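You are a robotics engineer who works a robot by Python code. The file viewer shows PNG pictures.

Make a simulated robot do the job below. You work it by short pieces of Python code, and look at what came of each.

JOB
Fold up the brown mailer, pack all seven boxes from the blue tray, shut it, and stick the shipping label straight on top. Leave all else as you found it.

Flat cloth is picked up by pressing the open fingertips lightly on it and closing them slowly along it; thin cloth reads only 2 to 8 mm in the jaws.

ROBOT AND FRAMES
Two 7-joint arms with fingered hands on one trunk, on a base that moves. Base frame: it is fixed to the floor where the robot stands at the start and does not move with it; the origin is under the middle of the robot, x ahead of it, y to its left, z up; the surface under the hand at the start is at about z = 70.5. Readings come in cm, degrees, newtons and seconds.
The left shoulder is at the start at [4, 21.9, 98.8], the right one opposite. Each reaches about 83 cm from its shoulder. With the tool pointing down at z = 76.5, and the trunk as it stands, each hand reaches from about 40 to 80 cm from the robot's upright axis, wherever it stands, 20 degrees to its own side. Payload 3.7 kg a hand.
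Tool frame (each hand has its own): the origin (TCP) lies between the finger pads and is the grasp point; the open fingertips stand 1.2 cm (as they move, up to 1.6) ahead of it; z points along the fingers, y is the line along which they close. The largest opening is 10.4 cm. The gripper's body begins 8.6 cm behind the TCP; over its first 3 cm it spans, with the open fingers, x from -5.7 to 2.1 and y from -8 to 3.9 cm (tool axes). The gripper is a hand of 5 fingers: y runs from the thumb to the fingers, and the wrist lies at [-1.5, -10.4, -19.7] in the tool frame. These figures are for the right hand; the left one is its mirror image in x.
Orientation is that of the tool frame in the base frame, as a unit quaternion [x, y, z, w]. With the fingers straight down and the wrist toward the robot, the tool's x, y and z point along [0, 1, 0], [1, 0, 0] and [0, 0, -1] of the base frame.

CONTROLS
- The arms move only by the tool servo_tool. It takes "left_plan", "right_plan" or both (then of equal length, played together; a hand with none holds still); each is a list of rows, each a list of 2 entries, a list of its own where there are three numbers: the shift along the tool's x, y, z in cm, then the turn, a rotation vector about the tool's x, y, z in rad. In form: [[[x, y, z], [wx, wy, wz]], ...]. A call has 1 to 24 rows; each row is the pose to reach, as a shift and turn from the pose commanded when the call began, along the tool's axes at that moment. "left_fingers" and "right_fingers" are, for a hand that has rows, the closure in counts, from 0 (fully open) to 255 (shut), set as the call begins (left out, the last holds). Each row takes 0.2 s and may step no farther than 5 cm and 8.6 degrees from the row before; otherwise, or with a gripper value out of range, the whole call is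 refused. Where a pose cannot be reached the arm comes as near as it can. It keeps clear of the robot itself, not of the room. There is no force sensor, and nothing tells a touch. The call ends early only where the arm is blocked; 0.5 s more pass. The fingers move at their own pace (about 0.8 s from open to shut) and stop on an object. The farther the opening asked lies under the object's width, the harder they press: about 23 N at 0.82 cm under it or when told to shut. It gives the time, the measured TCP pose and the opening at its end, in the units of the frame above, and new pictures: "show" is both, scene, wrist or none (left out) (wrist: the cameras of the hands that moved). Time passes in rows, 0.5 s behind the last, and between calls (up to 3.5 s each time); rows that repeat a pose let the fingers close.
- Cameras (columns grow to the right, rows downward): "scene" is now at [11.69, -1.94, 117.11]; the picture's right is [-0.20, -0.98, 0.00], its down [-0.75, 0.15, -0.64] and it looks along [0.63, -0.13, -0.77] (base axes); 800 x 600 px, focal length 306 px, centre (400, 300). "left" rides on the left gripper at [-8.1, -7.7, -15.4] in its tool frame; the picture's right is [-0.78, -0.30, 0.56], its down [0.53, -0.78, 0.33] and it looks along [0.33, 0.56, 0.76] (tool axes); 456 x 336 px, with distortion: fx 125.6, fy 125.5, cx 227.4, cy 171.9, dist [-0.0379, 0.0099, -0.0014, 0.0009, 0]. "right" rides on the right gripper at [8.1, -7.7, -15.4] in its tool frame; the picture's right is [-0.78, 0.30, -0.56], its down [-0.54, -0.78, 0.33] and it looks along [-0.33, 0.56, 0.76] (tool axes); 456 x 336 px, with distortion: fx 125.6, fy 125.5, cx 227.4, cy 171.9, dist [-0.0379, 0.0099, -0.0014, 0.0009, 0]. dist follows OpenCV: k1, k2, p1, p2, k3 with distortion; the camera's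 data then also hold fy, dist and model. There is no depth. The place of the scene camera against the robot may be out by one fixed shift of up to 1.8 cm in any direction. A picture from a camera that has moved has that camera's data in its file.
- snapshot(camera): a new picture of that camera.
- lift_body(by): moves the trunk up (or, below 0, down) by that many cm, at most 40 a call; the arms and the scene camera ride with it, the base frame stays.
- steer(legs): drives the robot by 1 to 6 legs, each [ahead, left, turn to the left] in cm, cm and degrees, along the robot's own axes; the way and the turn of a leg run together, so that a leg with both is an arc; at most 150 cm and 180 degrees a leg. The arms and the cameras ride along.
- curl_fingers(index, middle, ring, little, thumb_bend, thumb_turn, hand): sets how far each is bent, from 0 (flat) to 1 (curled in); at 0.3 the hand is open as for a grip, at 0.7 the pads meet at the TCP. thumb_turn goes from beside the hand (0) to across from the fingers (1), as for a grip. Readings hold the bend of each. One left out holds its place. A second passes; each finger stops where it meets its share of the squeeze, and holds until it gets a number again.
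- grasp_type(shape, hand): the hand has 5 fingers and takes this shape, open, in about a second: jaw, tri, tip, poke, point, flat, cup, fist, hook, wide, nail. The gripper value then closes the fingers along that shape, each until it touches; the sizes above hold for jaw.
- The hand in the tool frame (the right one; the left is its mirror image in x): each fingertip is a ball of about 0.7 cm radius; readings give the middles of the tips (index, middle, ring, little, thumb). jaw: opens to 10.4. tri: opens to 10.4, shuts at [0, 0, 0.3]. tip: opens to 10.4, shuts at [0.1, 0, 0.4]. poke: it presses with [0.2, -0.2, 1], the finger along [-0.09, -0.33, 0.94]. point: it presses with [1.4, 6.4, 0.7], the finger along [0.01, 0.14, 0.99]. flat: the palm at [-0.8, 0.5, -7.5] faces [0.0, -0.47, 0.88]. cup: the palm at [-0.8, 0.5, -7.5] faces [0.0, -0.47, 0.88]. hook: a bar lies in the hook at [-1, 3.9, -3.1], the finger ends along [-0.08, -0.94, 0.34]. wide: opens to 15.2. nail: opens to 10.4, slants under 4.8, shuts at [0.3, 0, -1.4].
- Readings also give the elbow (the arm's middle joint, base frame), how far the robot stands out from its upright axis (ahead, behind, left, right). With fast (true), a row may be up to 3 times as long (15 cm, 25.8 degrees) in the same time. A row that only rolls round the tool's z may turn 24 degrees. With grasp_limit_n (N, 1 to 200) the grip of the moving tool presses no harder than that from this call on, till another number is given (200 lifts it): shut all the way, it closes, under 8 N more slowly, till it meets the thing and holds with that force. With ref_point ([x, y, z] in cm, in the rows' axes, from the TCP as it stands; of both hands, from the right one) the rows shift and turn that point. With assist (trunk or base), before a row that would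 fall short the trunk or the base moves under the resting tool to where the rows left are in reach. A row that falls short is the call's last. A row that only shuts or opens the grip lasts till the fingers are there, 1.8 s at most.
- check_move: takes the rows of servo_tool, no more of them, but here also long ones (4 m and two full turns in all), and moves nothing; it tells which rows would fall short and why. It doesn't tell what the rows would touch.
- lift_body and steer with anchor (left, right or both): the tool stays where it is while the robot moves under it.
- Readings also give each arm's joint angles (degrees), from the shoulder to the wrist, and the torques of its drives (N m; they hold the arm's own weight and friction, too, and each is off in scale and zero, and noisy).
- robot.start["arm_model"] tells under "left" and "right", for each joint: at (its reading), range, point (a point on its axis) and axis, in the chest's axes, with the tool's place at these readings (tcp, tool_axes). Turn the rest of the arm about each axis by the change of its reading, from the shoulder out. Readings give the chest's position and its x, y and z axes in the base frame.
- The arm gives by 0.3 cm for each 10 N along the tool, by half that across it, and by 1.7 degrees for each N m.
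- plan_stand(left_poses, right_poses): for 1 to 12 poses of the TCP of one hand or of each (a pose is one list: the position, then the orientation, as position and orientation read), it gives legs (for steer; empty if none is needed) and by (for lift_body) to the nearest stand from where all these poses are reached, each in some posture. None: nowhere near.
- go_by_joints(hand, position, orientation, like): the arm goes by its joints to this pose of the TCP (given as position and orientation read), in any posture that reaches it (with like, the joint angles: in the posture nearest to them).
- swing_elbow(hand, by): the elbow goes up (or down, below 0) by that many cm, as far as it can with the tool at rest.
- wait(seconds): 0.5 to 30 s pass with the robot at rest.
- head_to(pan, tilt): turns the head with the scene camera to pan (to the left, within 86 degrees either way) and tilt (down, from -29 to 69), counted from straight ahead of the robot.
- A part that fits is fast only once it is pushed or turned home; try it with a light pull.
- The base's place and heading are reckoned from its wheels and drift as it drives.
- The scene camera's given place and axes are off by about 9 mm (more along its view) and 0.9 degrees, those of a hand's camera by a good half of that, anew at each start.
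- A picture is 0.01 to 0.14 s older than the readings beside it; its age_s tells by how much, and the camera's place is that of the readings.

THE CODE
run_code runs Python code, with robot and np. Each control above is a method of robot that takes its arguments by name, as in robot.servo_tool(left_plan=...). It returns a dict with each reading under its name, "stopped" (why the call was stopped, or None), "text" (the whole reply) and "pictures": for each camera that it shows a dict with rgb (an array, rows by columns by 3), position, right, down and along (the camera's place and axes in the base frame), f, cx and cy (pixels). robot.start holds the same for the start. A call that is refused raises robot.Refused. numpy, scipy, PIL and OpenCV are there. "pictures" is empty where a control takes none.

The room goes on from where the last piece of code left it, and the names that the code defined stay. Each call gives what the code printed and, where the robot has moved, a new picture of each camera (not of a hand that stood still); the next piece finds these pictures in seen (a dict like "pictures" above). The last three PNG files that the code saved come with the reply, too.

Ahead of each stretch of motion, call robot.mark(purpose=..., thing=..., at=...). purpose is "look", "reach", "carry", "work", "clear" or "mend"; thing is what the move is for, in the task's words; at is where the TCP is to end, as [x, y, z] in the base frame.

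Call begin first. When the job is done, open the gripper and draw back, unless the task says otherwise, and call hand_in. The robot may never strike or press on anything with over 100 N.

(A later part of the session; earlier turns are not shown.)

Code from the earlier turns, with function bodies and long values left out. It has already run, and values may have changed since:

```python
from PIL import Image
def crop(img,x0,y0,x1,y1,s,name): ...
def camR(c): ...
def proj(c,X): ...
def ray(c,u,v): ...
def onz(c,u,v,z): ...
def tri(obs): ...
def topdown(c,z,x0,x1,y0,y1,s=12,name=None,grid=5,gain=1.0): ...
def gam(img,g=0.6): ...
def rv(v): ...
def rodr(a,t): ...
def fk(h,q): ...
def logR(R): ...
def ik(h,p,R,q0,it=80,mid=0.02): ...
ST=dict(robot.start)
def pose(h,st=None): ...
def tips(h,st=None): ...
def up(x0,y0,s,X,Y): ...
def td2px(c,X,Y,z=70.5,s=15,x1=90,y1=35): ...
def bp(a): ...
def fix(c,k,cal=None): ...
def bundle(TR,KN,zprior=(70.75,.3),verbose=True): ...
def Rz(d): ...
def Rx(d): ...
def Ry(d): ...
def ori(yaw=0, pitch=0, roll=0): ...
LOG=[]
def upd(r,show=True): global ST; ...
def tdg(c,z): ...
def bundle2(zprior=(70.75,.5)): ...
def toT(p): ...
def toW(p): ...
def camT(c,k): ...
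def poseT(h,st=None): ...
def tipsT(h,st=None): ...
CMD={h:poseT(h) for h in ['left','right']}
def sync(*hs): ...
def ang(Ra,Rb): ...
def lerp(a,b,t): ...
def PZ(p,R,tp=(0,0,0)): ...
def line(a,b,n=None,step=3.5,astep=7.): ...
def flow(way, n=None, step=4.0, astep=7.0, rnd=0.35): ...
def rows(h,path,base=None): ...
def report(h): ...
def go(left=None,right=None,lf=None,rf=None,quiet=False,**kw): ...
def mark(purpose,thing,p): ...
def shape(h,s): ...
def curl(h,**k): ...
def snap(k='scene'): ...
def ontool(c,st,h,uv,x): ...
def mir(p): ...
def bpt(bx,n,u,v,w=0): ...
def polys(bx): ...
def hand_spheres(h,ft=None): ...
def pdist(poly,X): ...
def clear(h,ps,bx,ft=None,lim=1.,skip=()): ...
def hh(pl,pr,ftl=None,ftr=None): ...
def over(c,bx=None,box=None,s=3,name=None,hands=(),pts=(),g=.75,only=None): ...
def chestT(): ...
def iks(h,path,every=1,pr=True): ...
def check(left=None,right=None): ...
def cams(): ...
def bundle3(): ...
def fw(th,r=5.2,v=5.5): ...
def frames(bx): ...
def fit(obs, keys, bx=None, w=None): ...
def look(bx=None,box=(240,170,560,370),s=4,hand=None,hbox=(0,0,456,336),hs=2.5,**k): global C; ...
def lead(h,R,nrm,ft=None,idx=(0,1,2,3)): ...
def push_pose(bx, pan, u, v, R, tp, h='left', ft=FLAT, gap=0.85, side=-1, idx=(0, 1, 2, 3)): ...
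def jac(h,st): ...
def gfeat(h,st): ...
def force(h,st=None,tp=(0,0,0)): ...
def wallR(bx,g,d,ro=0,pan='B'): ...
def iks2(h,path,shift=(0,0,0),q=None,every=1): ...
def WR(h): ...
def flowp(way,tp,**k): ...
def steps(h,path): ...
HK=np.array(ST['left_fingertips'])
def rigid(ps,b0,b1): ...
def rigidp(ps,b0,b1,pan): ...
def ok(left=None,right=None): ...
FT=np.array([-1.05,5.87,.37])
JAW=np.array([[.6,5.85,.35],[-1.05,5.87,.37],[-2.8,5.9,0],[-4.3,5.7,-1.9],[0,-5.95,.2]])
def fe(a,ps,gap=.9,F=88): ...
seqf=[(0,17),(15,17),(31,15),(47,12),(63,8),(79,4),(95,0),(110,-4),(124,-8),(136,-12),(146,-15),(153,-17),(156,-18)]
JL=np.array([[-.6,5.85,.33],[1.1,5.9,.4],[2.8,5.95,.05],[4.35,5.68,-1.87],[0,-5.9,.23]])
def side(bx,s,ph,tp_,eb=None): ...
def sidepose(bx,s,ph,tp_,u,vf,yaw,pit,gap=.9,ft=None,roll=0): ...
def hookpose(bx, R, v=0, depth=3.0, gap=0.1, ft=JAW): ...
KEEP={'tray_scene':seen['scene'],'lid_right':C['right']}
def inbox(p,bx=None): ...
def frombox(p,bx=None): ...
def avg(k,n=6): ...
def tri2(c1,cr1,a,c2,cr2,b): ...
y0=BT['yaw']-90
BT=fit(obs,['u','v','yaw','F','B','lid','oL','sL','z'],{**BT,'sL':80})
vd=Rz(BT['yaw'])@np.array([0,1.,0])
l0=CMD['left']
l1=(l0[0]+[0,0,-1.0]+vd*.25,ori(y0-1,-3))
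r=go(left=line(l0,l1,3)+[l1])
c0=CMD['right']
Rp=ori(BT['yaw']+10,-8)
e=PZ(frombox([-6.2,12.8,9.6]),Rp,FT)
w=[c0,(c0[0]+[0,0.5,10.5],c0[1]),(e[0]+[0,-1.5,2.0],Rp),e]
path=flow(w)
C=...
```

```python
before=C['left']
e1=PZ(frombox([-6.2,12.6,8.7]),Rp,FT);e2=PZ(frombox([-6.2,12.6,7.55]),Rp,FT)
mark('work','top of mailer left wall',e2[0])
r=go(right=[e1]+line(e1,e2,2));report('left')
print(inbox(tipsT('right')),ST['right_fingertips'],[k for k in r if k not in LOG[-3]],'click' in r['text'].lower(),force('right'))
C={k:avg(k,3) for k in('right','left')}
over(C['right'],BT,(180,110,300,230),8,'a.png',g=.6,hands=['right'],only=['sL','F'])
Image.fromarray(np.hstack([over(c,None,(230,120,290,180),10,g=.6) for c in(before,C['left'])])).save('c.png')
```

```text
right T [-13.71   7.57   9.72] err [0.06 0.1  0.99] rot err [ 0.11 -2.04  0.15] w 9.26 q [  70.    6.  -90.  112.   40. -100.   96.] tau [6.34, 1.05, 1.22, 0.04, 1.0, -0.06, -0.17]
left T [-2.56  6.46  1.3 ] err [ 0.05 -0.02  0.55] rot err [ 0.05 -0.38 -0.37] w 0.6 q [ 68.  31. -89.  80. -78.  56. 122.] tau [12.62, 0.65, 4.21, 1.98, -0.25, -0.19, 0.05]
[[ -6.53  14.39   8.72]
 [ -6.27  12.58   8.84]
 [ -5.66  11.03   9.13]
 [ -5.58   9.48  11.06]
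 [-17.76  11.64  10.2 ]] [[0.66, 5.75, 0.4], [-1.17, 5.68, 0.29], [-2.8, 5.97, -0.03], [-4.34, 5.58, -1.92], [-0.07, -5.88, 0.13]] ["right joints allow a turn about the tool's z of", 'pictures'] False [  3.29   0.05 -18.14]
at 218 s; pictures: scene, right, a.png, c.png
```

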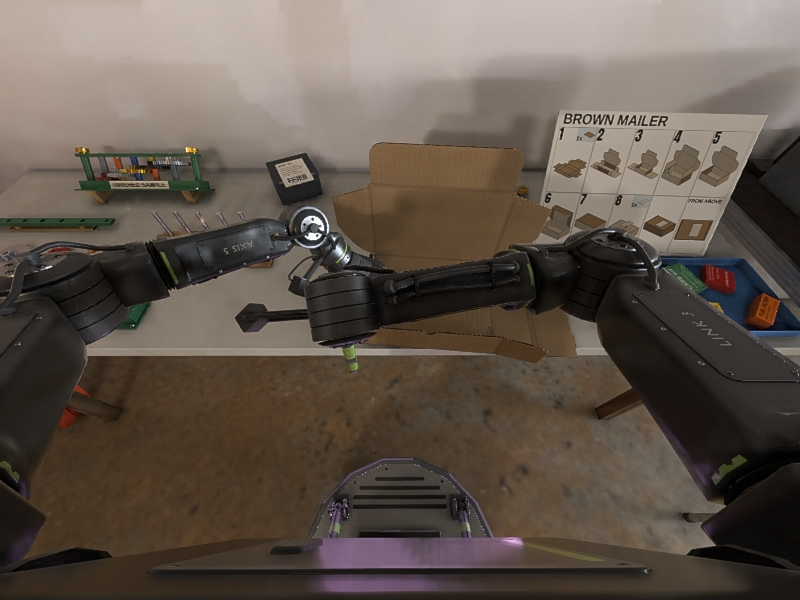

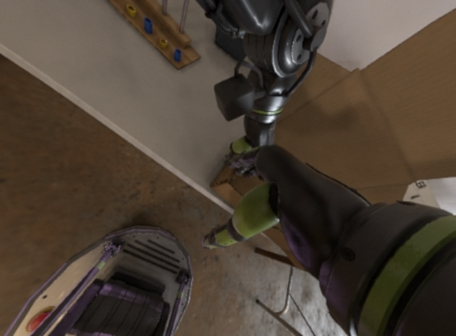

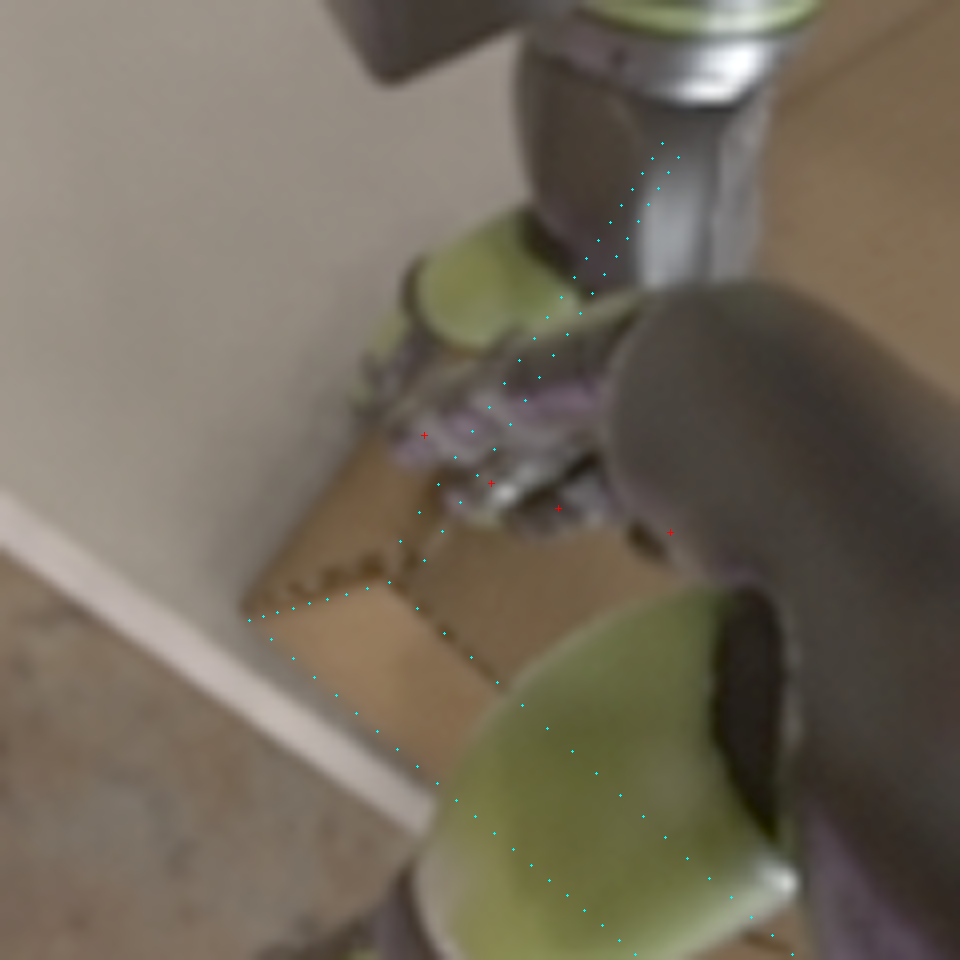

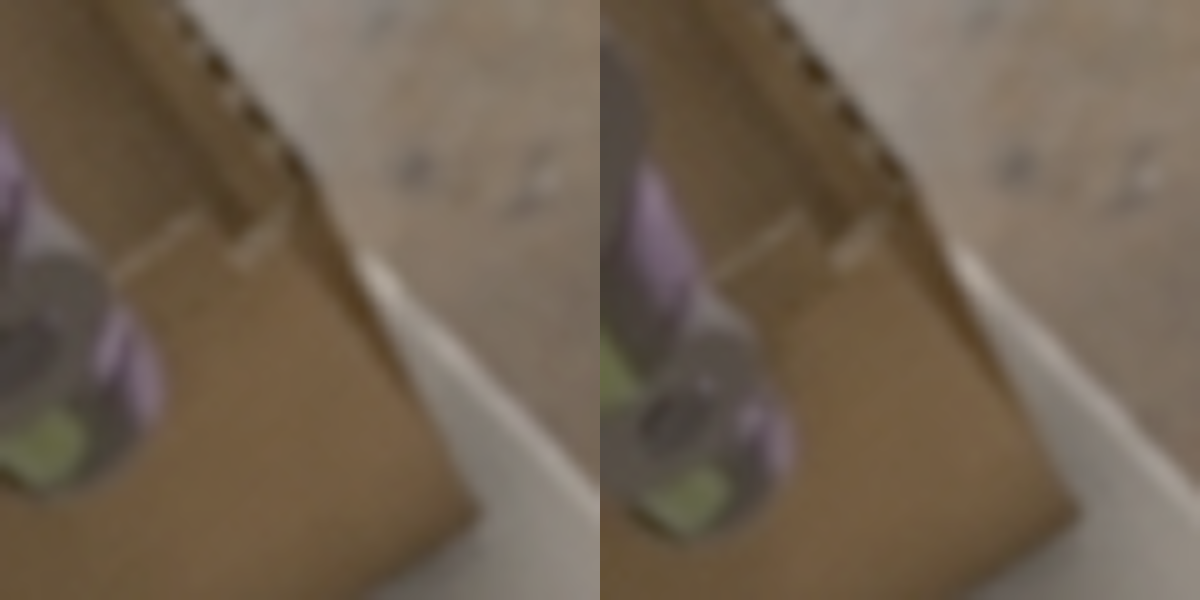

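```python
print(r['text']);print([k for k in robot.start]);allk=set();[allk.update(l) for l in LOG];print(allk)
print([m for m in dir(robot) if not m.startswith('_')])
c=KEEP['lid_right']
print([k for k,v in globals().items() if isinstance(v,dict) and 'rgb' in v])
```

```text
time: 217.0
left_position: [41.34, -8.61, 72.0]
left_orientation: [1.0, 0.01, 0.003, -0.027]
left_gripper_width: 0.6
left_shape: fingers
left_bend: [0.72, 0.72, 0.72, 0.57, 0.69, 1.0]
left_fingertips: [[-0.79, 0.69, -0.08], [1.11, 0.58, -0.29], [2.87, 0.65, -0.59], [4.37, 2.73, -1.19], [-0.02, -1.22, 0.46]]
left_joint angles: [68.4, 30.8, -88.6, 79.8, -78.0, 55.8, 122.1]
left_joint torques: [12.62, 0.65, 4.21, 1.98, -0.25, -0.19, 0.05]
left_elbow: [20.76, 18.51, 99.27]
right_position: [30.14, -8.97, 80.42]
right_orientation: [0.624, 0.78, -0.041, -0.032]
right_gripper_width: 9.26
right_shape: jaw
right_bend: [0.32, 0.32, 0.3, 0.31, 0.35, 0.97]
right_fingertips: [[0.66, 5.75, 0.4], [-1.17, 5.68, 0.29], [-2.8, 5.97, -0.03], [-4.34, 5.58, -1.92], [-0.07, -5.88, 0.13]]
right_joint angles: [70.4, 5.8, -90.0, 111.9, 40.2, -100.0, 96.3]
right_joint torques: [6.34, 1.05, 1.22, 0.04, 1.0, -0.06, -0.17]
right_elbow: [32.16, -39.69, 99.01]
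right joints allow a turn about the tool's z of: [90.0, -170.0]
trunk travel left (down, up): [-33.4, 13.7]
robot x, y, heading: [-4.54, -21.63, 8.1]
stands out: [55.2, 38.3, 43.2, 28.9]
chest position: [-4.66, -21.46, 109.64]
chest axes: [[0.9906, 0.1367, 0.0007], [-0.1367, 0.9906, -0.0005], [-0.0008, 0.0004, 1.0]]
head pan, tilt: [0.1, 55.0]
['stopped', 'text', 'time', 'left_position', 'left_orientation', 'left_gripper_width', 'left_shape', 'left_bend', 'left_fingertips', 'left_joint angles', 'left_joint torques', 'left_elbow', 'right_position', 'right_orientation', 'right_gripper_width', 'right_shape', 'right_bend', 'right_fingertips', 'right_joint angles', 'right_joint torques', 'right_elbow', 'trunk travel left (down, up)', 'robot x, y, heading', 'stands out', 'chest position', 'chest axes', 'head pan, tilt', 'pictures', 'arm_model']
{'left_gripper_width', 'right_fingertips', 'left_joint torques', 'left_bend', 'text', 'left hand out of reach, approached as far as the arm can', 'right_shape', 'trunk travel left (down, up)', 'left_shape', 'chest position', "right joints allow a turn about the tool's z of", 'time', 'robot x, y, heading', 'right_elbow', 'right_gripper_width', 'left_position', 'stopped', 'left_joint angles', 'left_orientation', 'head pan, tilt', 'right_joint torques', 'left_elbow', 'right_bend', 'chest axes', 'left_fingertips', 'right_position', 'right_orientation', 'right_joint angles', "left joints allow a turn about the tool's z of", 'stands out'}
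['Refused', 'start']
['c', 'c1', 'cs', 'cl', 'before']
at 218 s; pictures: none, as the robot has not moved
```

```python
before=C['left']
e3=PZ(frombox([-6.1,12.65,6.5]),Rp,FT)
r=go(right=line(e2,e3,2));report('left')
print(inbox(tipsT('right')),ST['right_fingertips'],[k for k in r if k not in LOG[-3]],'click' in r['text'].lower(),force('right'),ST['left_fingertips'])
C={k:avg(k,3) for k in('right','left')}
over(C['right'],BT,(180,110,300,230),8,'a.png',g=.6,hands=['right'],only=['sL','F'])
Image.fromarray(np.hstack([over(c,None,(230,120,290,180),10,g=.6) for c in(before,C['left'])])).save('c.png')
```

```text
right T [-13.78   7.92   9.29] err [-0.11  0.41  1.61] rot err [ 0.32 -3.91  0.21] w 9.3 q [  70.    5.  -91.  112.   38. -100.   97.] tau [2.6, 3.72, -3.03, -3.73, 1.98, 0.04, -0.17]
left T [-2.58  6.47  1.31] err [ 0.03 -0.01  0.56] rot err [ 0.03 -0.5  -0.03] w 0.62 q [ 68.  31. -89.  80. -78.  56. 122.] tau [12.48, -0.14, 4.49, 2.88, 0.45, 0.15, 0.09]
[[ -6.6   14.75   8.48]
 [ -6.22  13.     8.56]
 [ -5.74  11.39   8.9 ]
 [ -5.72   9.83  10.81]
 [-17.87  11.98   9.58]] [[0.66, 5.75, 0.4], [-1.13, 5.81, 0.32], [-2.8, 5.97, -0.03], [-4.34, 5.58, -1.92], [-0.07, -5.88, 0.13]] ['pictures'] False [  7.61   1.03 -35.64] [[-0.79, 0.69, -0.08], [1.13, 0.69, -0.36], [2.87, 0.65, -0.59], [4.37, 2.73, -1.19], [0.17, -1.19, 0.39]]
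at 221 s; pictures: scene, right, a.png, c.png
```

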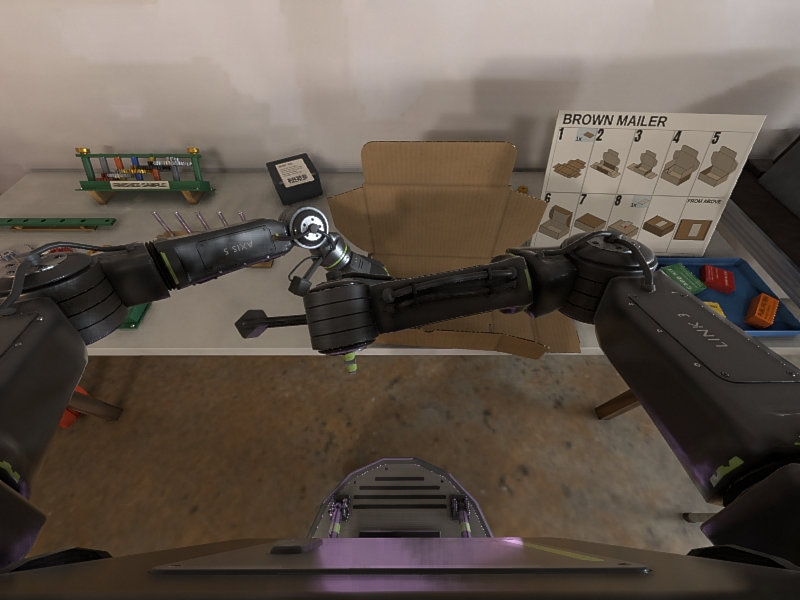

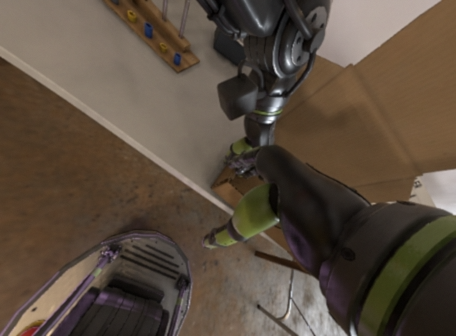

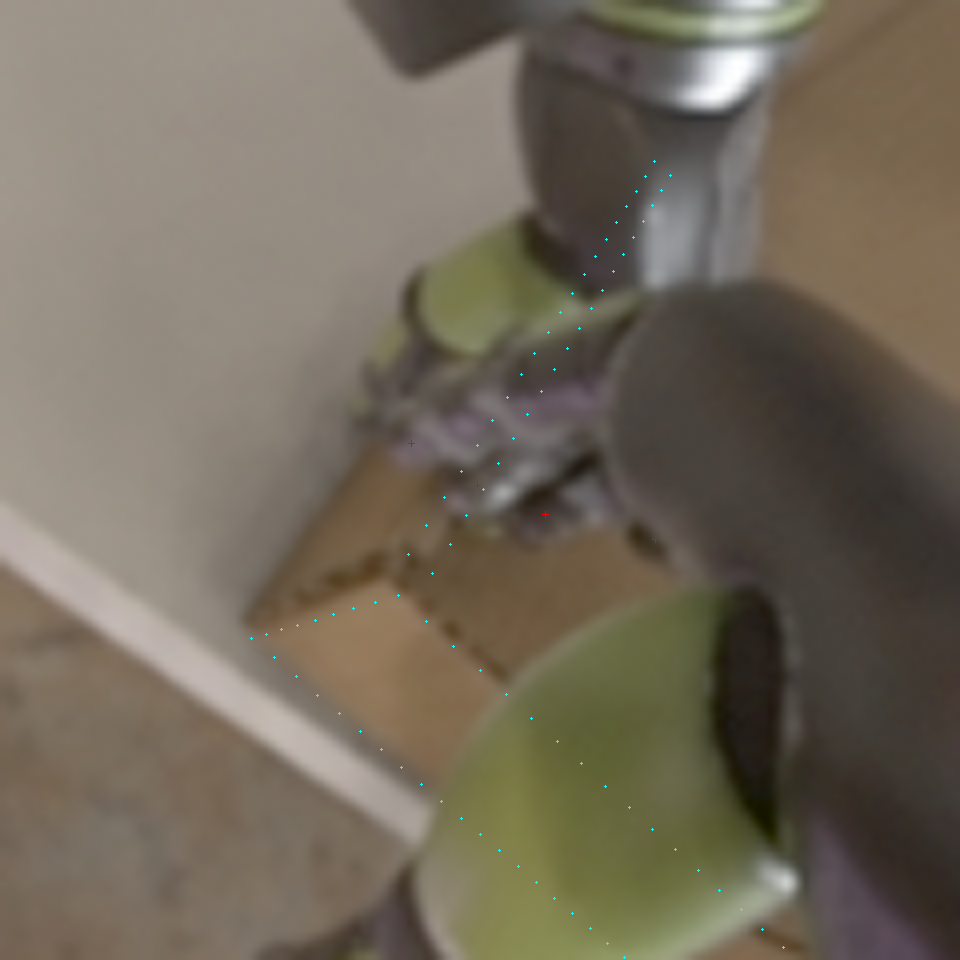

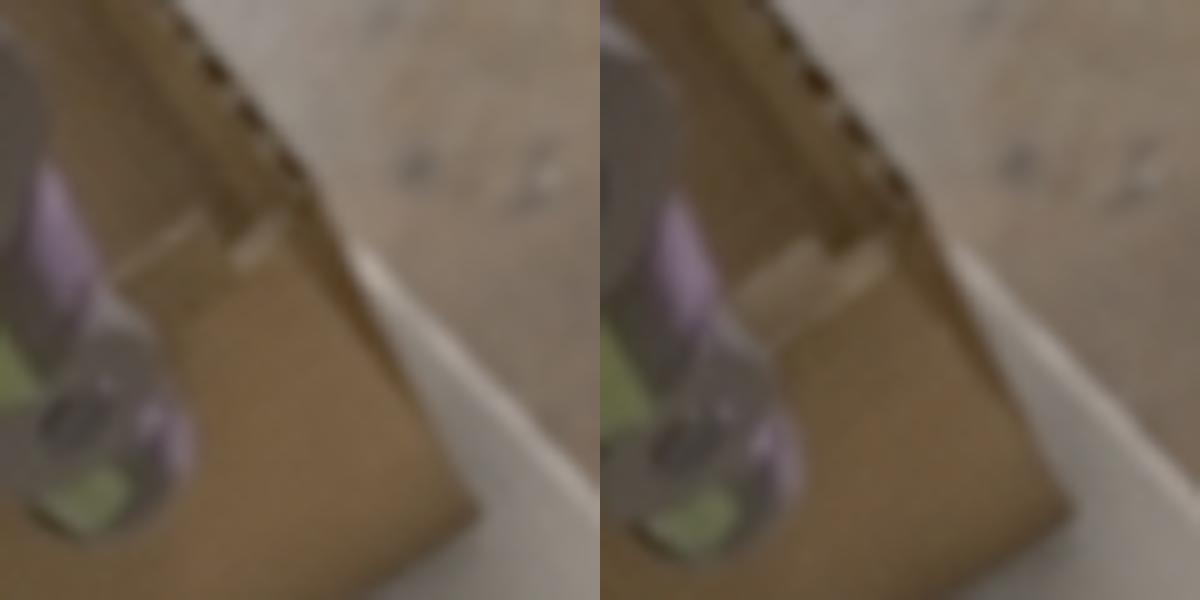

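```python
cs=KEEP['tray_scene2'];cr=KEEP['tray_right'];c3=KEEP['lid_right']
over(cs,None,(570,245,800,345),5.5,'a.png',g=.8)
over(cr,None,(235,235,335,336),10,'b.png',g=.7)
print(cs['position'],cr['position'])
c=camT(seen['scene'],'scene') if False else cs
print([onz(cs,*p,-.2).round(1) for p in[(531,250),(708,254)]])
```

```text
[-38.21   0.01  55.57] [-13.53  -4.79  41.46]
[array([ 16. , -33. ,  -0.2]), array([ 14.8, -76.8,  -0.2])]
at 221 s; pictures: a.png, b.png
```

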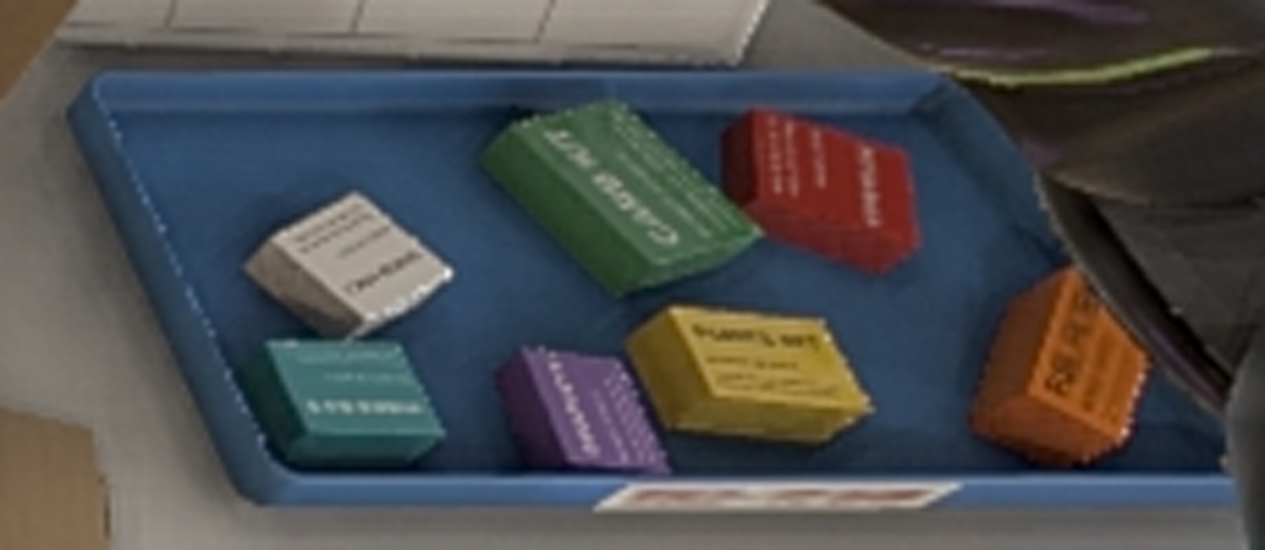

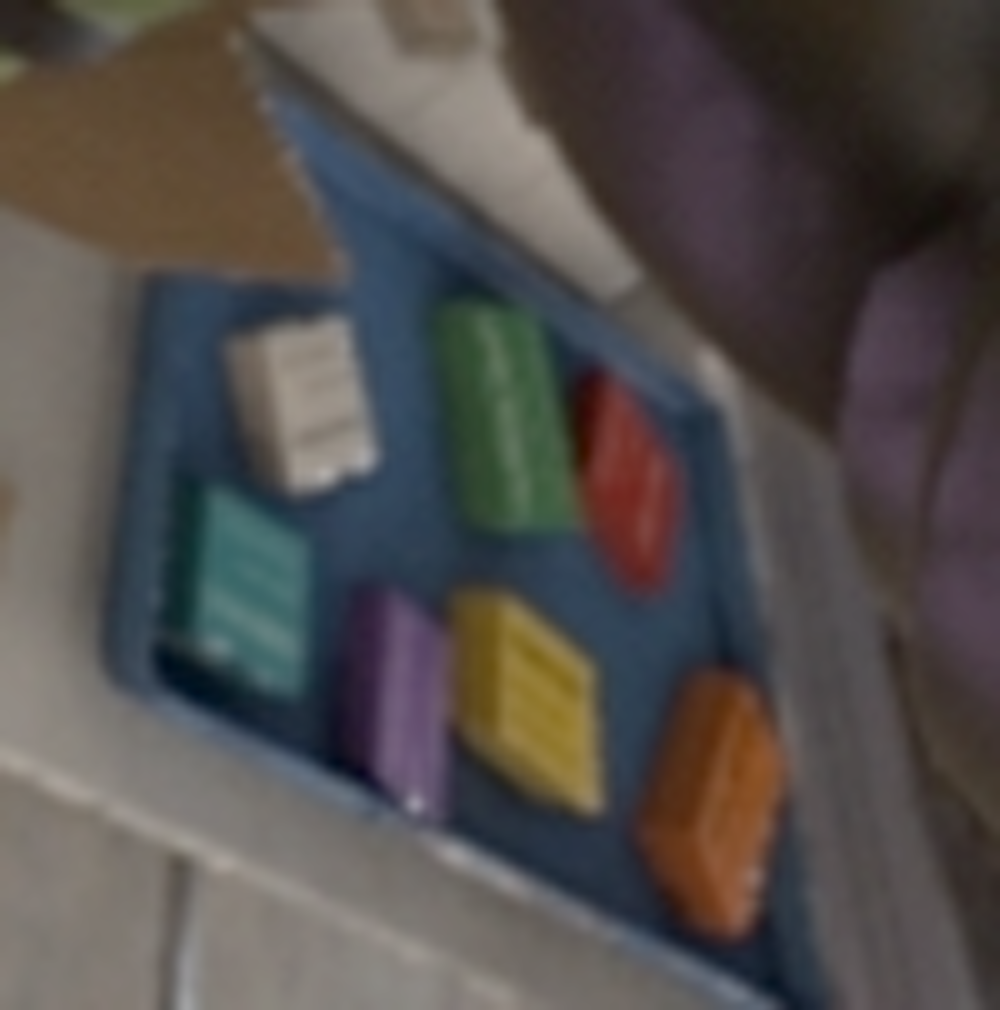

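```python
MM=np.diag([1,-1,1.]);XX=np.diag([-1,1,1.])
HR=HK*[-1,1,1]
B0=dict(u=0,v=0,yaw=0,z=0,F=87,B=89,lid=0)
def mir(ps,bx):
    R0,t0=frames(bx)['base'];return (R0@(MM@ps[0])+t0,R0@MM@ps[1]@XX)
def be(a,ps,bx,gap=.9,g=35,d=6,ft=HK,uu=12.7): return mir(push_pose({**B0,'eBL':a},'eBL',uu,18.9,Rz(ps)@wallR({**B0,'B':81},g,d,0),ft[1],ft=ft,gap=gap,idx=(0,1,2)),bx)
def fe2(a,ps,bx,gap=.9,g=33,ft=HK): return mir(push_pose({**B0,'eFL':a},'eFL',-12.3,18.9,Rz(ps)@wallR({**B0,'B':90},g,0,0),ft[1],ft=ft,gap=gap,idx=(0,1,2)),bx)
BT.update(sL=92,iL=88,oL=90,eFL=90,eBL=90,F=87,B=89,lid=0,eFR=-10,eBR=-7)
seqb=[(-8,0),(8,0),(24,2),(40,6),(56,11),(72,16),(88,21),(103,25),(117,29),(130,33),(141,36),(150,39),(157,41)]
for ftn,ftl,ftr in(('HK',HK,HR),('jaw',JL,JAW)):
  BW={**BT,'u':-4.5,'v':0,'yaw':-10}
  print(ftn)
  for a,ps in seqb[::2]:
    p=be(a,ps,BW,ft=ftl);print(a,(p[0]+p[1]@ftr[1]).round(1),clear('right',p,{**BW,'eBR':a},ftr,1.2))
  for a,ps in seqf[::2]:
    p=fe2(a,ps,BW,ft=ftl);print(a,(p[0]+p[1]@ftr[1]).round(1),clear('right',p,{**BW,'eFR':a,'eBR':87},ftr,1.2))
q=iks2('right',[be(a,ps,BW) for a,ps in seqb],q=[30,30,-30,90,0,0,0],every=4)
q=iks2('right',[fe2(a,ps,BW) for a,ps in seqf],q=q,every=4)
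```

```text
HK
-8 [  2.5 -20.2   4.1] ['eBR/rng 0.1']
24 [ -0.7 -19.8   4.1] ['eBR/idx 0.1']
56 [ -3.1 -17.9   4.2] ['wR/th 1.1', 'eBR/idx 0.1']
88 [ -4.4 -14.9   4.2] ['eBR/idx 0.1']
117 [ -4.  -11.9   4.2] ['eBR/idx 0.1']
141 [-2.6 -9.8  4.2] ['eBR/idx 0.1']
157 [-1.2 -8.7  4.2] ['lid/th 0.8', 'wR/th 1.1', 'eBR/idx 0.1']
0 [-17.6 -16.9   3.6] ['eFR/idx -0.2']
31 [-14.6 -17.3   3.8] ['eFR/idx 0.1']
63 [-11.6 -16.1   3.9] ['eFR/idx 0.1']
95 [ -9.6 -13.3   4. ] ['eFR/idx 0.1']
124 [ -9.3 -10.1   4. ] ['eFR/idx 0.1', 'eBR/midP 0.4']
146 [-10.2  -7.8   3.9] ['eFR/idx 0.1', 'eBR/rngP 0.8']
156 [-10.9  -7.    3.9] ['eFR/idx 0.1']
jaw
-8 [  2.6 -20.2   4.1] ['eBR/rng 0.1']
24 [ -0.7 -19.8   4.2] ['eBR/idx 0.1']
56 [ -3.1 -17.9   4.2] ['eBR/idx 0.1']
88 [ -4.4 -15.    4.3] ['eBR/idx 0.1']
117 [ -4.1 -12.    4.3] ['eBR/idx 0.1']
141 [-2.7 -9.8  4.3] ['eBR/idx 0.1']
157 [-1.3 -8.8  4.2] ['eBR/idx 0.1']
0 [-17.7 -16.9   3.7] ['eFR/mid -0.2']
31 [-14.7 -17.3   3.8] ['eFR/idx 0.1']
63 [-11.7 -16.2   4. ] ['eFR/idx 0.1']
95 [ -9.6 -13.4   4.1] ['eFR/idx 0.1']
124 [ -9.3 -10.2   4.1] ['eFR/idx 0.1', 'eBR/midP 0.4']
146 [-10.2  -7.9   4. ] ['eFR/idx 0.1', 'eBR/rngP 0.7']
156 [-10.9  -7.    4. ] ['eFR/idx 0.1']
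0 e0.0 m40(j6) [ 34.  44. -30.  71. 105. -75.  17.] elbow [-31. -43.  20.] wrist [ -2. -41.  19.]
4 e0.0 m45(j4) [ 12.  50. -20.  99.  97. -59.  36.] elbow [-40. -46.  19.] wrist [-12. -37.  19.]
8 e0.0 m26(j4) [  4.  46. -24. 118.  60. -45.  77.] elbow [-42. -44.  17.] wrist [-18. -28.  19.]
12 e0.0 m25(j4) [  4.  29. -23. 119.  34. -54.  93.] elbow [-42. -37.  11.] wrist [-18. -21.  19.]
0 e0.0 m11(j4) [-39.  72. -11. 133.  44.  -9.  80.] elbow [-51. -52.  30.] wrist [-33. -33.  17.]
4 e0.0 m23(j4) [ -2.  72. -35. 121.  99. -19.  31.] elbow [-45. -52.  28.] wrist [-24. -35.  17.]
8 e0.0 m34(j4) [  8.  51. -28. 110.  95. -50.  24.] elbow [-41. -46.  19.] wrist [-16. -31.  17.]
12 e0.0 m37(j4) [ 13.  46. -31. 107.  95. -60.  19.] elbow [-39. -44.  17.] wrist [-14. -29.  17.]
at 221 s; pictures: none, as the robot has not moved
```

```python
def jawtips(cnt,s=1):
    t=cnt/255;sh=np.array([[.6,.7,.4],[-1.1,.7,.4],[-2.7,.8,0],[-4.2,1,-1.2],[0,-.8,.3]]);return (JAW*(1-t)+sh*t)*[s,1,1]
def flap(bx,ph,top,u,vf,yaw,pit,ft=JAW,gap=.05):
    b=side(bx,-1,ph,top);R=ori(bx['yaw']+yaw,pit);Rp_,tq=frames(b)['iR'];n=Rp_[:,2]
    p=Rp_@[u,-vf,0]+tq-R@ft[1]-n*6
    ns,X,r=hand_spheres('right',ft);m=[i for i,k in enumerate(ns) if k[:3] in('idx','mid','rng','lit')];pl=polys(b)['iR']
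    for k in range(400):
        if (pdist(pl,X[m]@R.T+p)-r[m]-.15).min()<gap:break
        p=p+n*.03
    return (p,R),b
BW={**BT,'u':-4.6,'v':0.5,'yaw':-10,'eBR':88,'eFR':88}
S1=[(0,0,-5.8,27,68,55),(8,0,-5.8,27,69,55),(17,0,-5.7,27,71,54),(27,0,-5.6,27,73,52),(38,1,-5.4,27,75,50),(49,2,-5.2,27,77,48),(60,3,-5,27,79,46),(70,4,-4.8,27,81,44),(79,6,-4.6,27,83,42),(86,12,-4.4,27,85,40)]
J105=jawtips(105)
S2=[(88,28,-4.2,27,87,38),(88,45,-4,27,89,35),(88,62,-3.8,27,90,31),(88,80,-3.6,26.9,90,27),(88,98,-3.5,26.9,90,22),(88,116,-3.5,26.9,90,17),(88,132,-3.5,27,90,12),(88.5,146,-3.5,27.4,90,6),(89,155,-3.5,28.2,90,2)]
P=[]
for S,ft in((S1,JAW),(S2,J105)):
  for a in S:
    p,b=flap(BW,*a,ft=ft);P.append(p);print(a[:2],inbox(p[0]+p[1]@ft[1],BW).round(1),(p[0]+p[1]@ft[1]).round(1),clear('right',p,b,ft,.9))
q=iks2('right',P,q=[13,46,-31,107,95,-60,19],every=3)
lw=rigid(CMD['left'],BT,BW);iks('left',[lw]);print(robot.start['arm_model']['left'] if False else '')
```

```text
(0, 0) [ -5.8 -27.   -2.9] [-15.  -25.1  -2.9] ['iR/mid 0.1']
(8, 0) [ -5.8 -27.2  -0.4] [-15.  -25.3  -0.4] ['iR/mid 0.1']
(17, 0) [ -5.7 -26.9   2.3] [-14.9 -25.    2.3] ['iR/mid 0.1']
(27, 0) [ -5.6 -26.1   5. ] [-14.7 -24.3   5. ] ['iR/mid 0.1']
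(38, 1) [ -5.4 -24.7   7.7] [-14.2 -22.9   7.7] ['iR/idx 0.1']
(49, 2) [ -5.2 -23.    9.8] [-13.7 -21.2   9.8] ['iR/idx 0.1']
(60, 3) [ -5.  -20.9  11.6] [-13.1 -19.2  11.6] ['iR/idx 0.1']
(70, 4) [ -4.8 -18.6  12.8] [-12.6 -17.   12.8] ['iR/idx 0.1']
(79, 6) [ -4.6 -16.3  13.5] [-12.  -14.7  13.5] ['iR/idx 0.1']
(86, 12) [ -4.4 -14.   13.9] [-11.4 -12.5  13.9] ['iR/idx 0.1']
(88, 28) [ -4.2 -11.9  13.7] [-10.8 -10.5  13.7] ['iR/idx 0.1']
(88, 45) [ -4.  -10.3  12.9] [-10.3  -8.9  12.9] ['iR/idx 0.1']
(88, 62) [-3.8 -9.  11.8] [-9.9 -7.7 11.8] ['iR/mid 0.1']
(88, 80) [-3.6 -8.2 10.3] [-9.6 -6.9 10.3] ['oR/th 0.6', 'sR/th 0.8', 'iR/mid 0.1']
(88, 98) [-3.5 -7.7  8.6] [-9.4 -6.5  8.6] ['eFR/th 0.8', 'oR/th 0.5', 'sR/th 0.7', 'iR/mid 0.1']
(88, 116) [-3.5 -7.8  6.9] [-9.4 -6.6  6.9] ['oR/th 0.8', 'sR/th 0.9', 'iR/mid 0.1']
(88, 132) [-3.5 -8.3  5.4] [-9.5 -7.   5.4] ['iR/idx 0.1']
(88.5, 146) [-3.5 -8.7  3.9] [-9.6 -7.5  3.9] ['iR/idx 0.1']
(89, 155) [-3.5 -9.   2.6] [-9.6 -7.8  2.6] ['oR/thP 0.8', 'sR/thP 0.8', 'iR/idx 0.1']
0 e0.0 m24(j6) [ -11.   18.   24.   65.  115.  -91. -115.] elbow [-50. -33.   9.] wrist [-28. -47.  -5.]
3 e0.0 m28(j6) [-15.  22.  25.  86. 116. -87. -98.] elbow [-52. -35.  11.] wrist [-26. -48.   5.]
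6 e0.0 m35(j6) [-14.  28.  19. 104. 112. -80. -81.] elbow [-51. -38.  12.] wrist [-22. -43.  14.]
9 e0.0 m34(j4) [ -5.  33.   5. 110. 105. -73. -69.] elbow [-46. -40.  13.] wrist [-18. -37.  19.]
12 e0.0 m33(j4) [ 10.  37. -14. 111.  96. -67. -58.] elbow [-40. -41.  14.] wrist [-13. -30.  22.]
15 e0.0 m33(j4) [ 21.  43. -32. 111.  85. -62. -47.] elbow [-36. -43.  17.] wrist [-12. -26.  22.]
18 e0.0 m34(j4) [ 34.  46. -52. 110.  76. -62. -34.] elbow [-32. -44.  21.] wrist [-12. -23.  22.]
0 e0.0 m53(j6) [ 66.  38. -86.  78. -74.  62. 109.] elbow [-22.  40.  28.]
at 221 s; pictures: none, as the robot has not moved
```

```python
def be(a,ps,bx,gap=.9,g=35,d=6,ft=JL,uu=12.7): return mir(push_pose({**B0,'eBL':a},'eBL',uu,18.9,Rz(ps)@wallR({**B0,'B':81},g,d,0),ft[1],ft=ft,gap=gap,idx=(0,1,2)),bx)
def fe2(a,ps,bx,gap=.9,g=33,ft=JL): return mir(push_pose({**B0,'eFL':a},'eFL',-12.3,18.9,Rz(ps)@wallR({**B0,'B':90},g,0,0),ft[1],ft=ft,gap=gap,idx=(0,1,2)),bx)
BT.update(yaw=-3.8,u=-2.6,v=-6.0)
BW={**BT,'u':-4.6,'v':0.5,'yaw':-10}
c0=CMD['right'];pb=be(-8,0,BW)
pre=PZ(frombox([9.5,-25,4.8],BW),pb[1],FT)
up1=(c0[0]+[0,0,3.2],c0[1])
m1=PZ([-7,-3,14],lerp(c0,pb,.2)[1],FT);m2=PZ([-6,-20,12],lerp(c0,pb,.75)[1],FT)
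Rpath=[up1]+flowp([up1,(up1[0]+[0,-1,2],c0[1]),m1,m2,pre],FT,step=3.6,astep=7.5,rnd=.5)
l0=CMD['left'];lu=(l0[0]+[0,0,.45],l0[1]);lw=rigid(lu,BT,BW)
n=len(Rpath)
Lpath=[l0,lu,lu]+line(lu,lw,7);Lpath+=[(lw[0]-[0,0,.35],lw[1]),(lw[0]-[0,0,.7],lw[1])]
for i,p in enumerate(Rpath):
    t=np.clip((i-2)/7,0,1);b={**BT,**{k:BT[k]+(BW[k]-BT[k])*t for k in('u','v','yaw')}}
    print((p[0]+p[1]@FT).round(1),clear('right',p,b,JAW,1.5),hh(Lpath[min(i,len(Lpath)-1)],p,None,JAW)[0])
print(steps('right',Rpath),steps('left',Lpath),ok(Lpath,Rpath));iks('right',Rpath,every=4);
```

```text
[-7.8  7.   9.7] ['eFL/mid 1.4', 'oL/mid 1.1', 'sL/mid 1.1', 'iL/mid 1.1'] 1.8
[-7.8  5.4 11.5] [] 2.2
[-7.5  2.1 12.7] [] 2.9
[-7.2 -1.3 13.3] [] 5.2
[-6.9 -4.8 13.5] [] 8.8
[-6.7 -8.3 13.3] [] 12.8
[ -6.5 -11.8  13. ] [] 17.0
[ -6.1 -15.2  12.4] [] 20.7
[ -5.4 -18.5  11.4] [] 24.3
[ -4.1 -21.4   9.8] [] 27.6
[ -2.2 -23.4   7.7] [] 29.3
[ -0.5 -25.    5.8] [] 30.7
[  0.4 -25.8   4.8] [] 31.6
(np.float64(3.74), np.float64(7.15), 13) (np.float64(0.92), np.float64(0.89), 12) True
0 e0.0 m27(j6) [  86.    5. -100.  111.   54.  -88.  105.] elbow [-14. -23.  37.]
4 e0.0 m16(j4) [ 82.  41. -88. 128.  61. -75.  91.] elbow [-21. -41.  36.]
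8 e0.0 m32(j4) [ 46.  69. -54. 112.  99. -57.  41.] elbow [-36. -51.  31.]
12 e0.0 m35(j6) [ 30.  49. -26.  70. 108. -80.  12.] elbow [-33. -46.  22.]
at 224 s; pictures: scene
```

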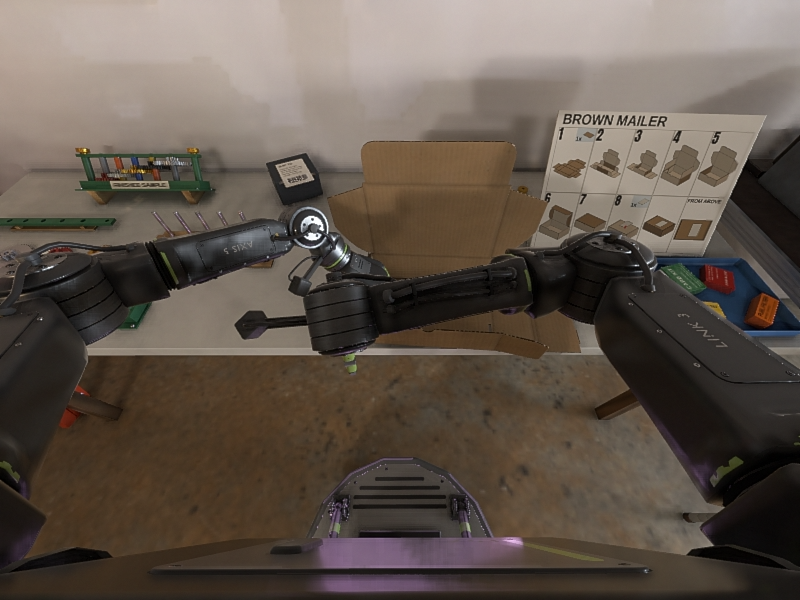

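```python
mark('reach','right back ear',pre[0])
go(left=Lpath,right=Rpath)
look(BW,hand=['right','left'],box=(240,120,600,400),s=3.3)
```

```text
left T [-3.11 13.    1.2 ] err [0.15 0.1  0.7 ] rot err [ 0.32 -0.06  0.33] w 0.69 q [ 67.  38. -87.  80. -74.  62. 109.] tau [10.36, 0.81, 2.96, 0.96, -0.6, -0.39, -0.18]
right T [ -4.3  -27.42   8.46] err [-0.11 -0.23  0.13] rot err [ 0.17 -0.08  0.01] w 9.5 q [ 46.  61. -60.  72. 131. -66.   5.] tau [10.97, 8.34, 5.97, 2.06, 0.83, 0.04, -0.21]
at 229 s; pictures: scene, right, left, a.png, b.png, c.png
```

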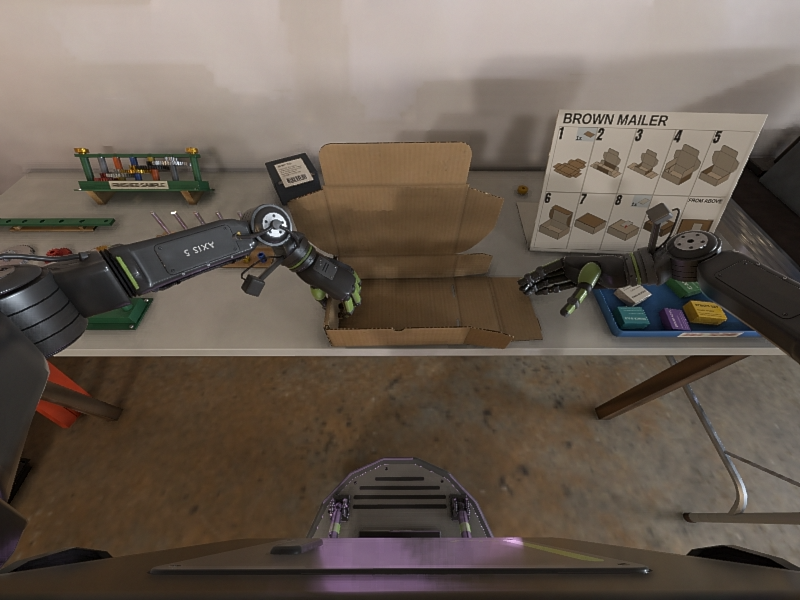

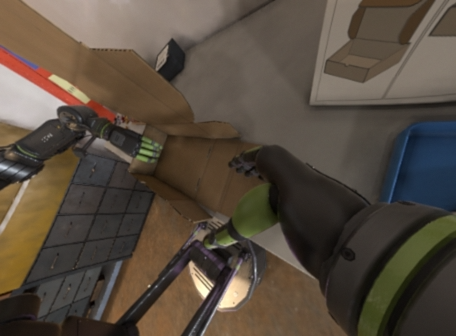

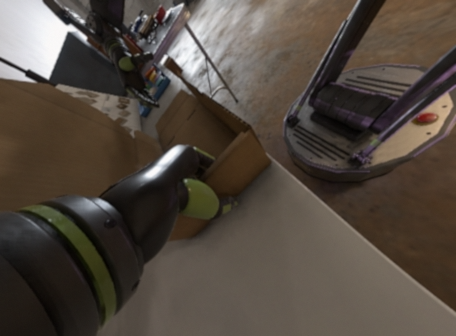

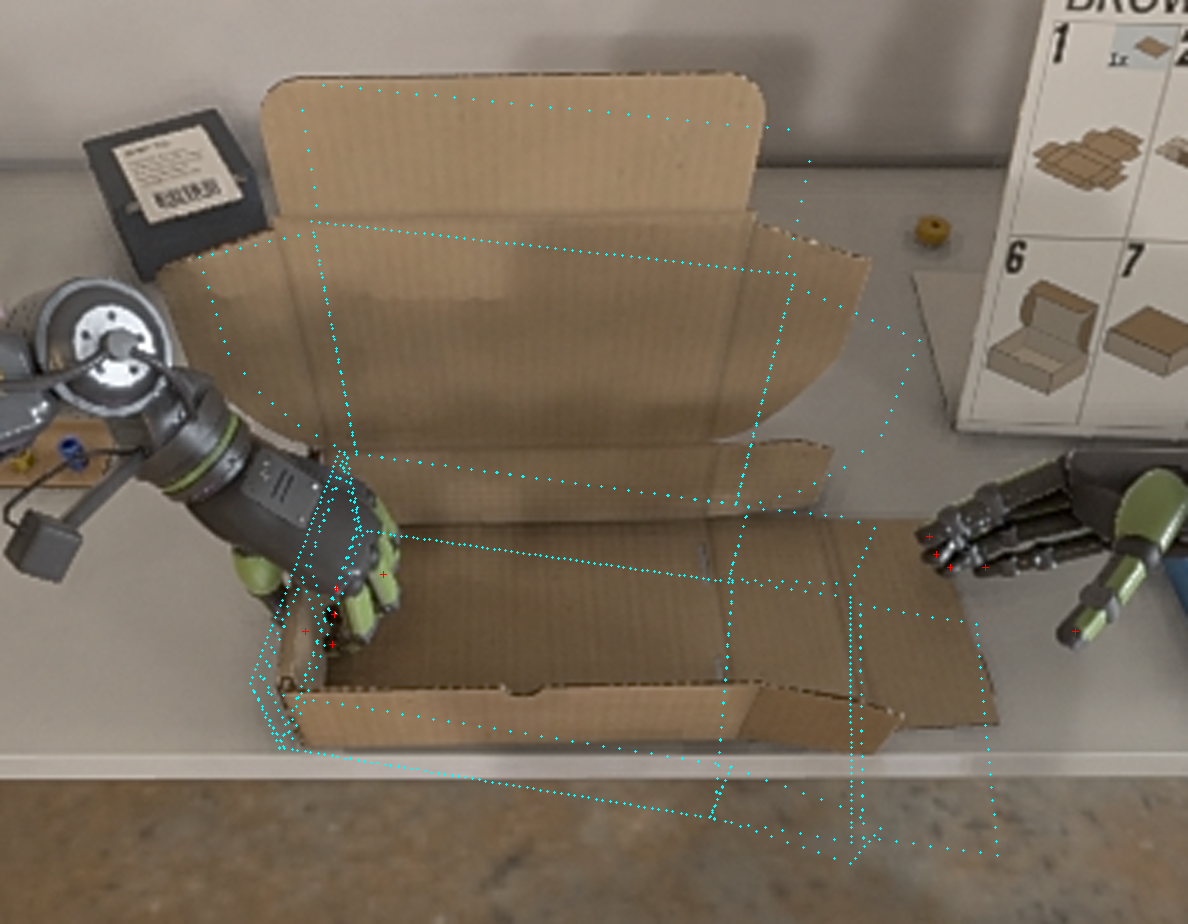

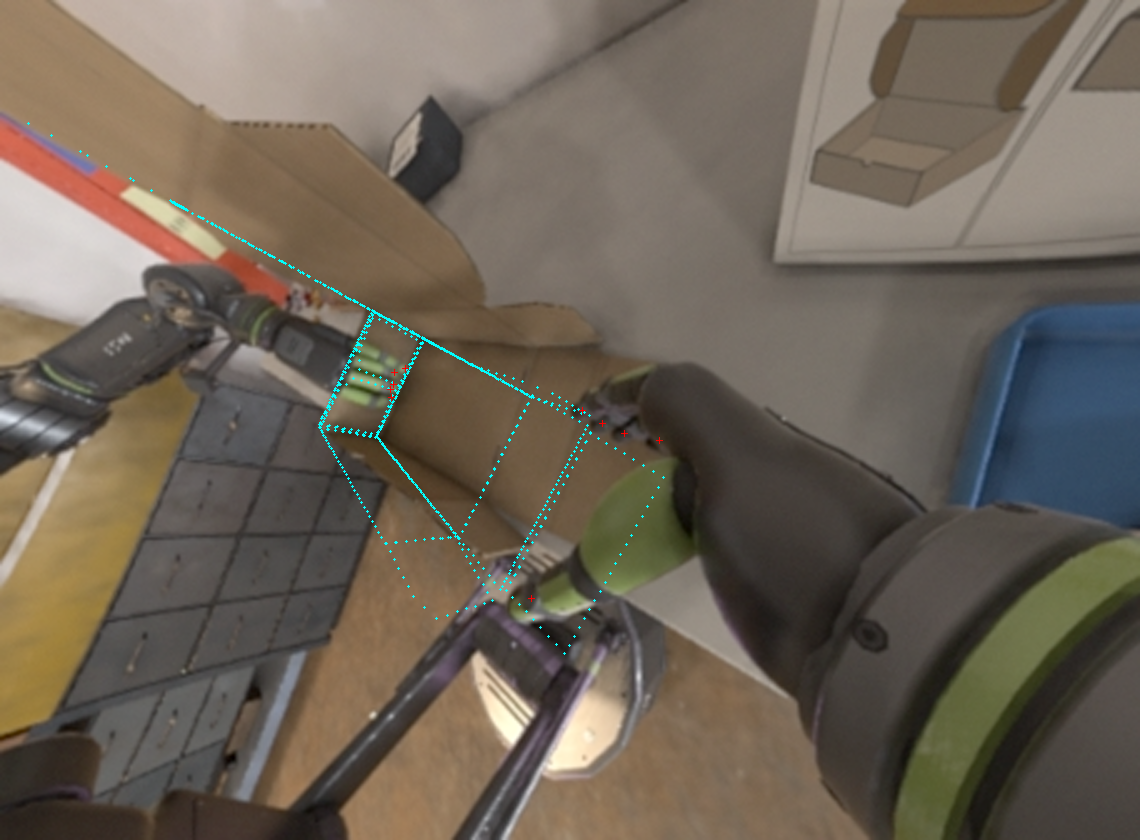

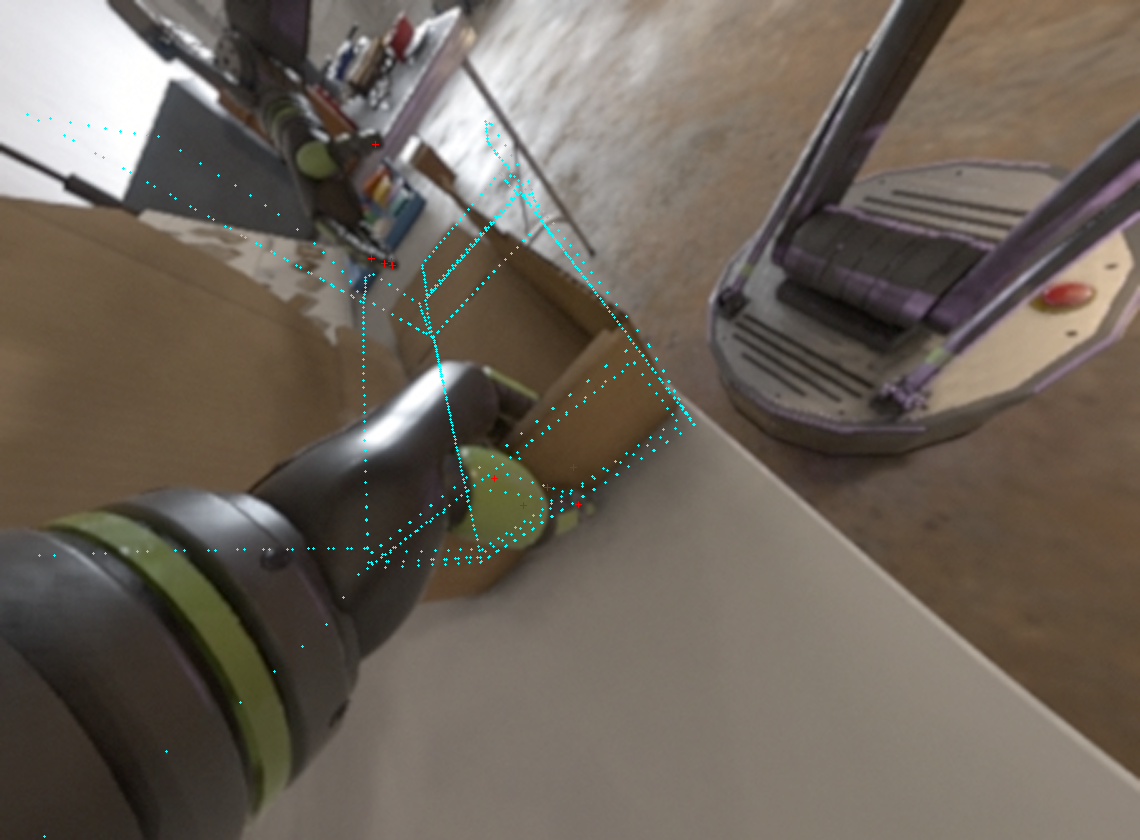

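```python
obs=[(C['scene'],(240,120,3.3),[('F',-16.35,-12.9,761,682),('base',-8.6,-12.9,738,737),('base',8.6,-12.9,712,517),('B',16.4,-12.5,720,441),('iR',-8,-29.25,998,724),('wR',30.2,-18.9,871,259),('lid',33.2,-12.1,757,211),('lid',33.2,12.1,275,220),('base',-8.65,13.2,300,750),('oL',-8.65,21.05,280,680),('F',-16.35,12.9,286,691),('eBR',14.8,-21.05,835,451),('eFR',-14.7,-21.05,905,716),('eFR',-8.85,-21.05,875,753)]),
(C['right'],(0,0,2.5),[('wR',30.2,-18.9,331,125),('eBR',8.95,-21.05,599,345),('lid',33.2,-12.1,202,105)])]
BT=fit(obs,['u','v','yaw','F','B','lid','eBR','eFR','z','oL'],{**BT,'u':-1.5,'v':0,'yaw':1})
print(ST['left_bend'],ST['left_fingertips'],inbox(tipsT('left')),inbox(tipsT('right')))
over(C['scene'],BT,(240,120,600,400),3.3,'a.png');over(C['right'],BT,(110,110,190,190),12,'b.png',g=.6,only=['x']);
```

```text
{'u': -1.93, 'v': 0.22, 'yaw': 1.32, 'F': 85.57, 'B': 89.84, 'lid': -0.18, 'eBR': -3.97, 'eFR': -9.72, 'z': 0.21, 'oL': 89.33} rms 0.84 max 2.9
[0.71, 0.73, 0.74, 0.57, 0.69, 1.0] [[-0.86, 0.83, -0.06], [1.11, 0.41, -0.4], [2.8, 0.01, -0.89], [4.37, 2.73, -1.19], [-0.13, -1.21, 0.36]] [[-1.91 12.19  1.  ]
 [ 0.1  12.13  1.37]
 [ 1.83 12.11  1.88]
 [ 2.73  9.09  2.02]
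 [-0.73 14.03  0.7 ]] [[  1.92 -25.35   6.16]
 [  1.65 -26.22   4.61]
 [  1.49 -27.49   3.43]
 [  1.63 -29.93   3.09]
 [ -8.15 -29.1   10.67]]
at 229 s; pictures: a.png, b.png
```

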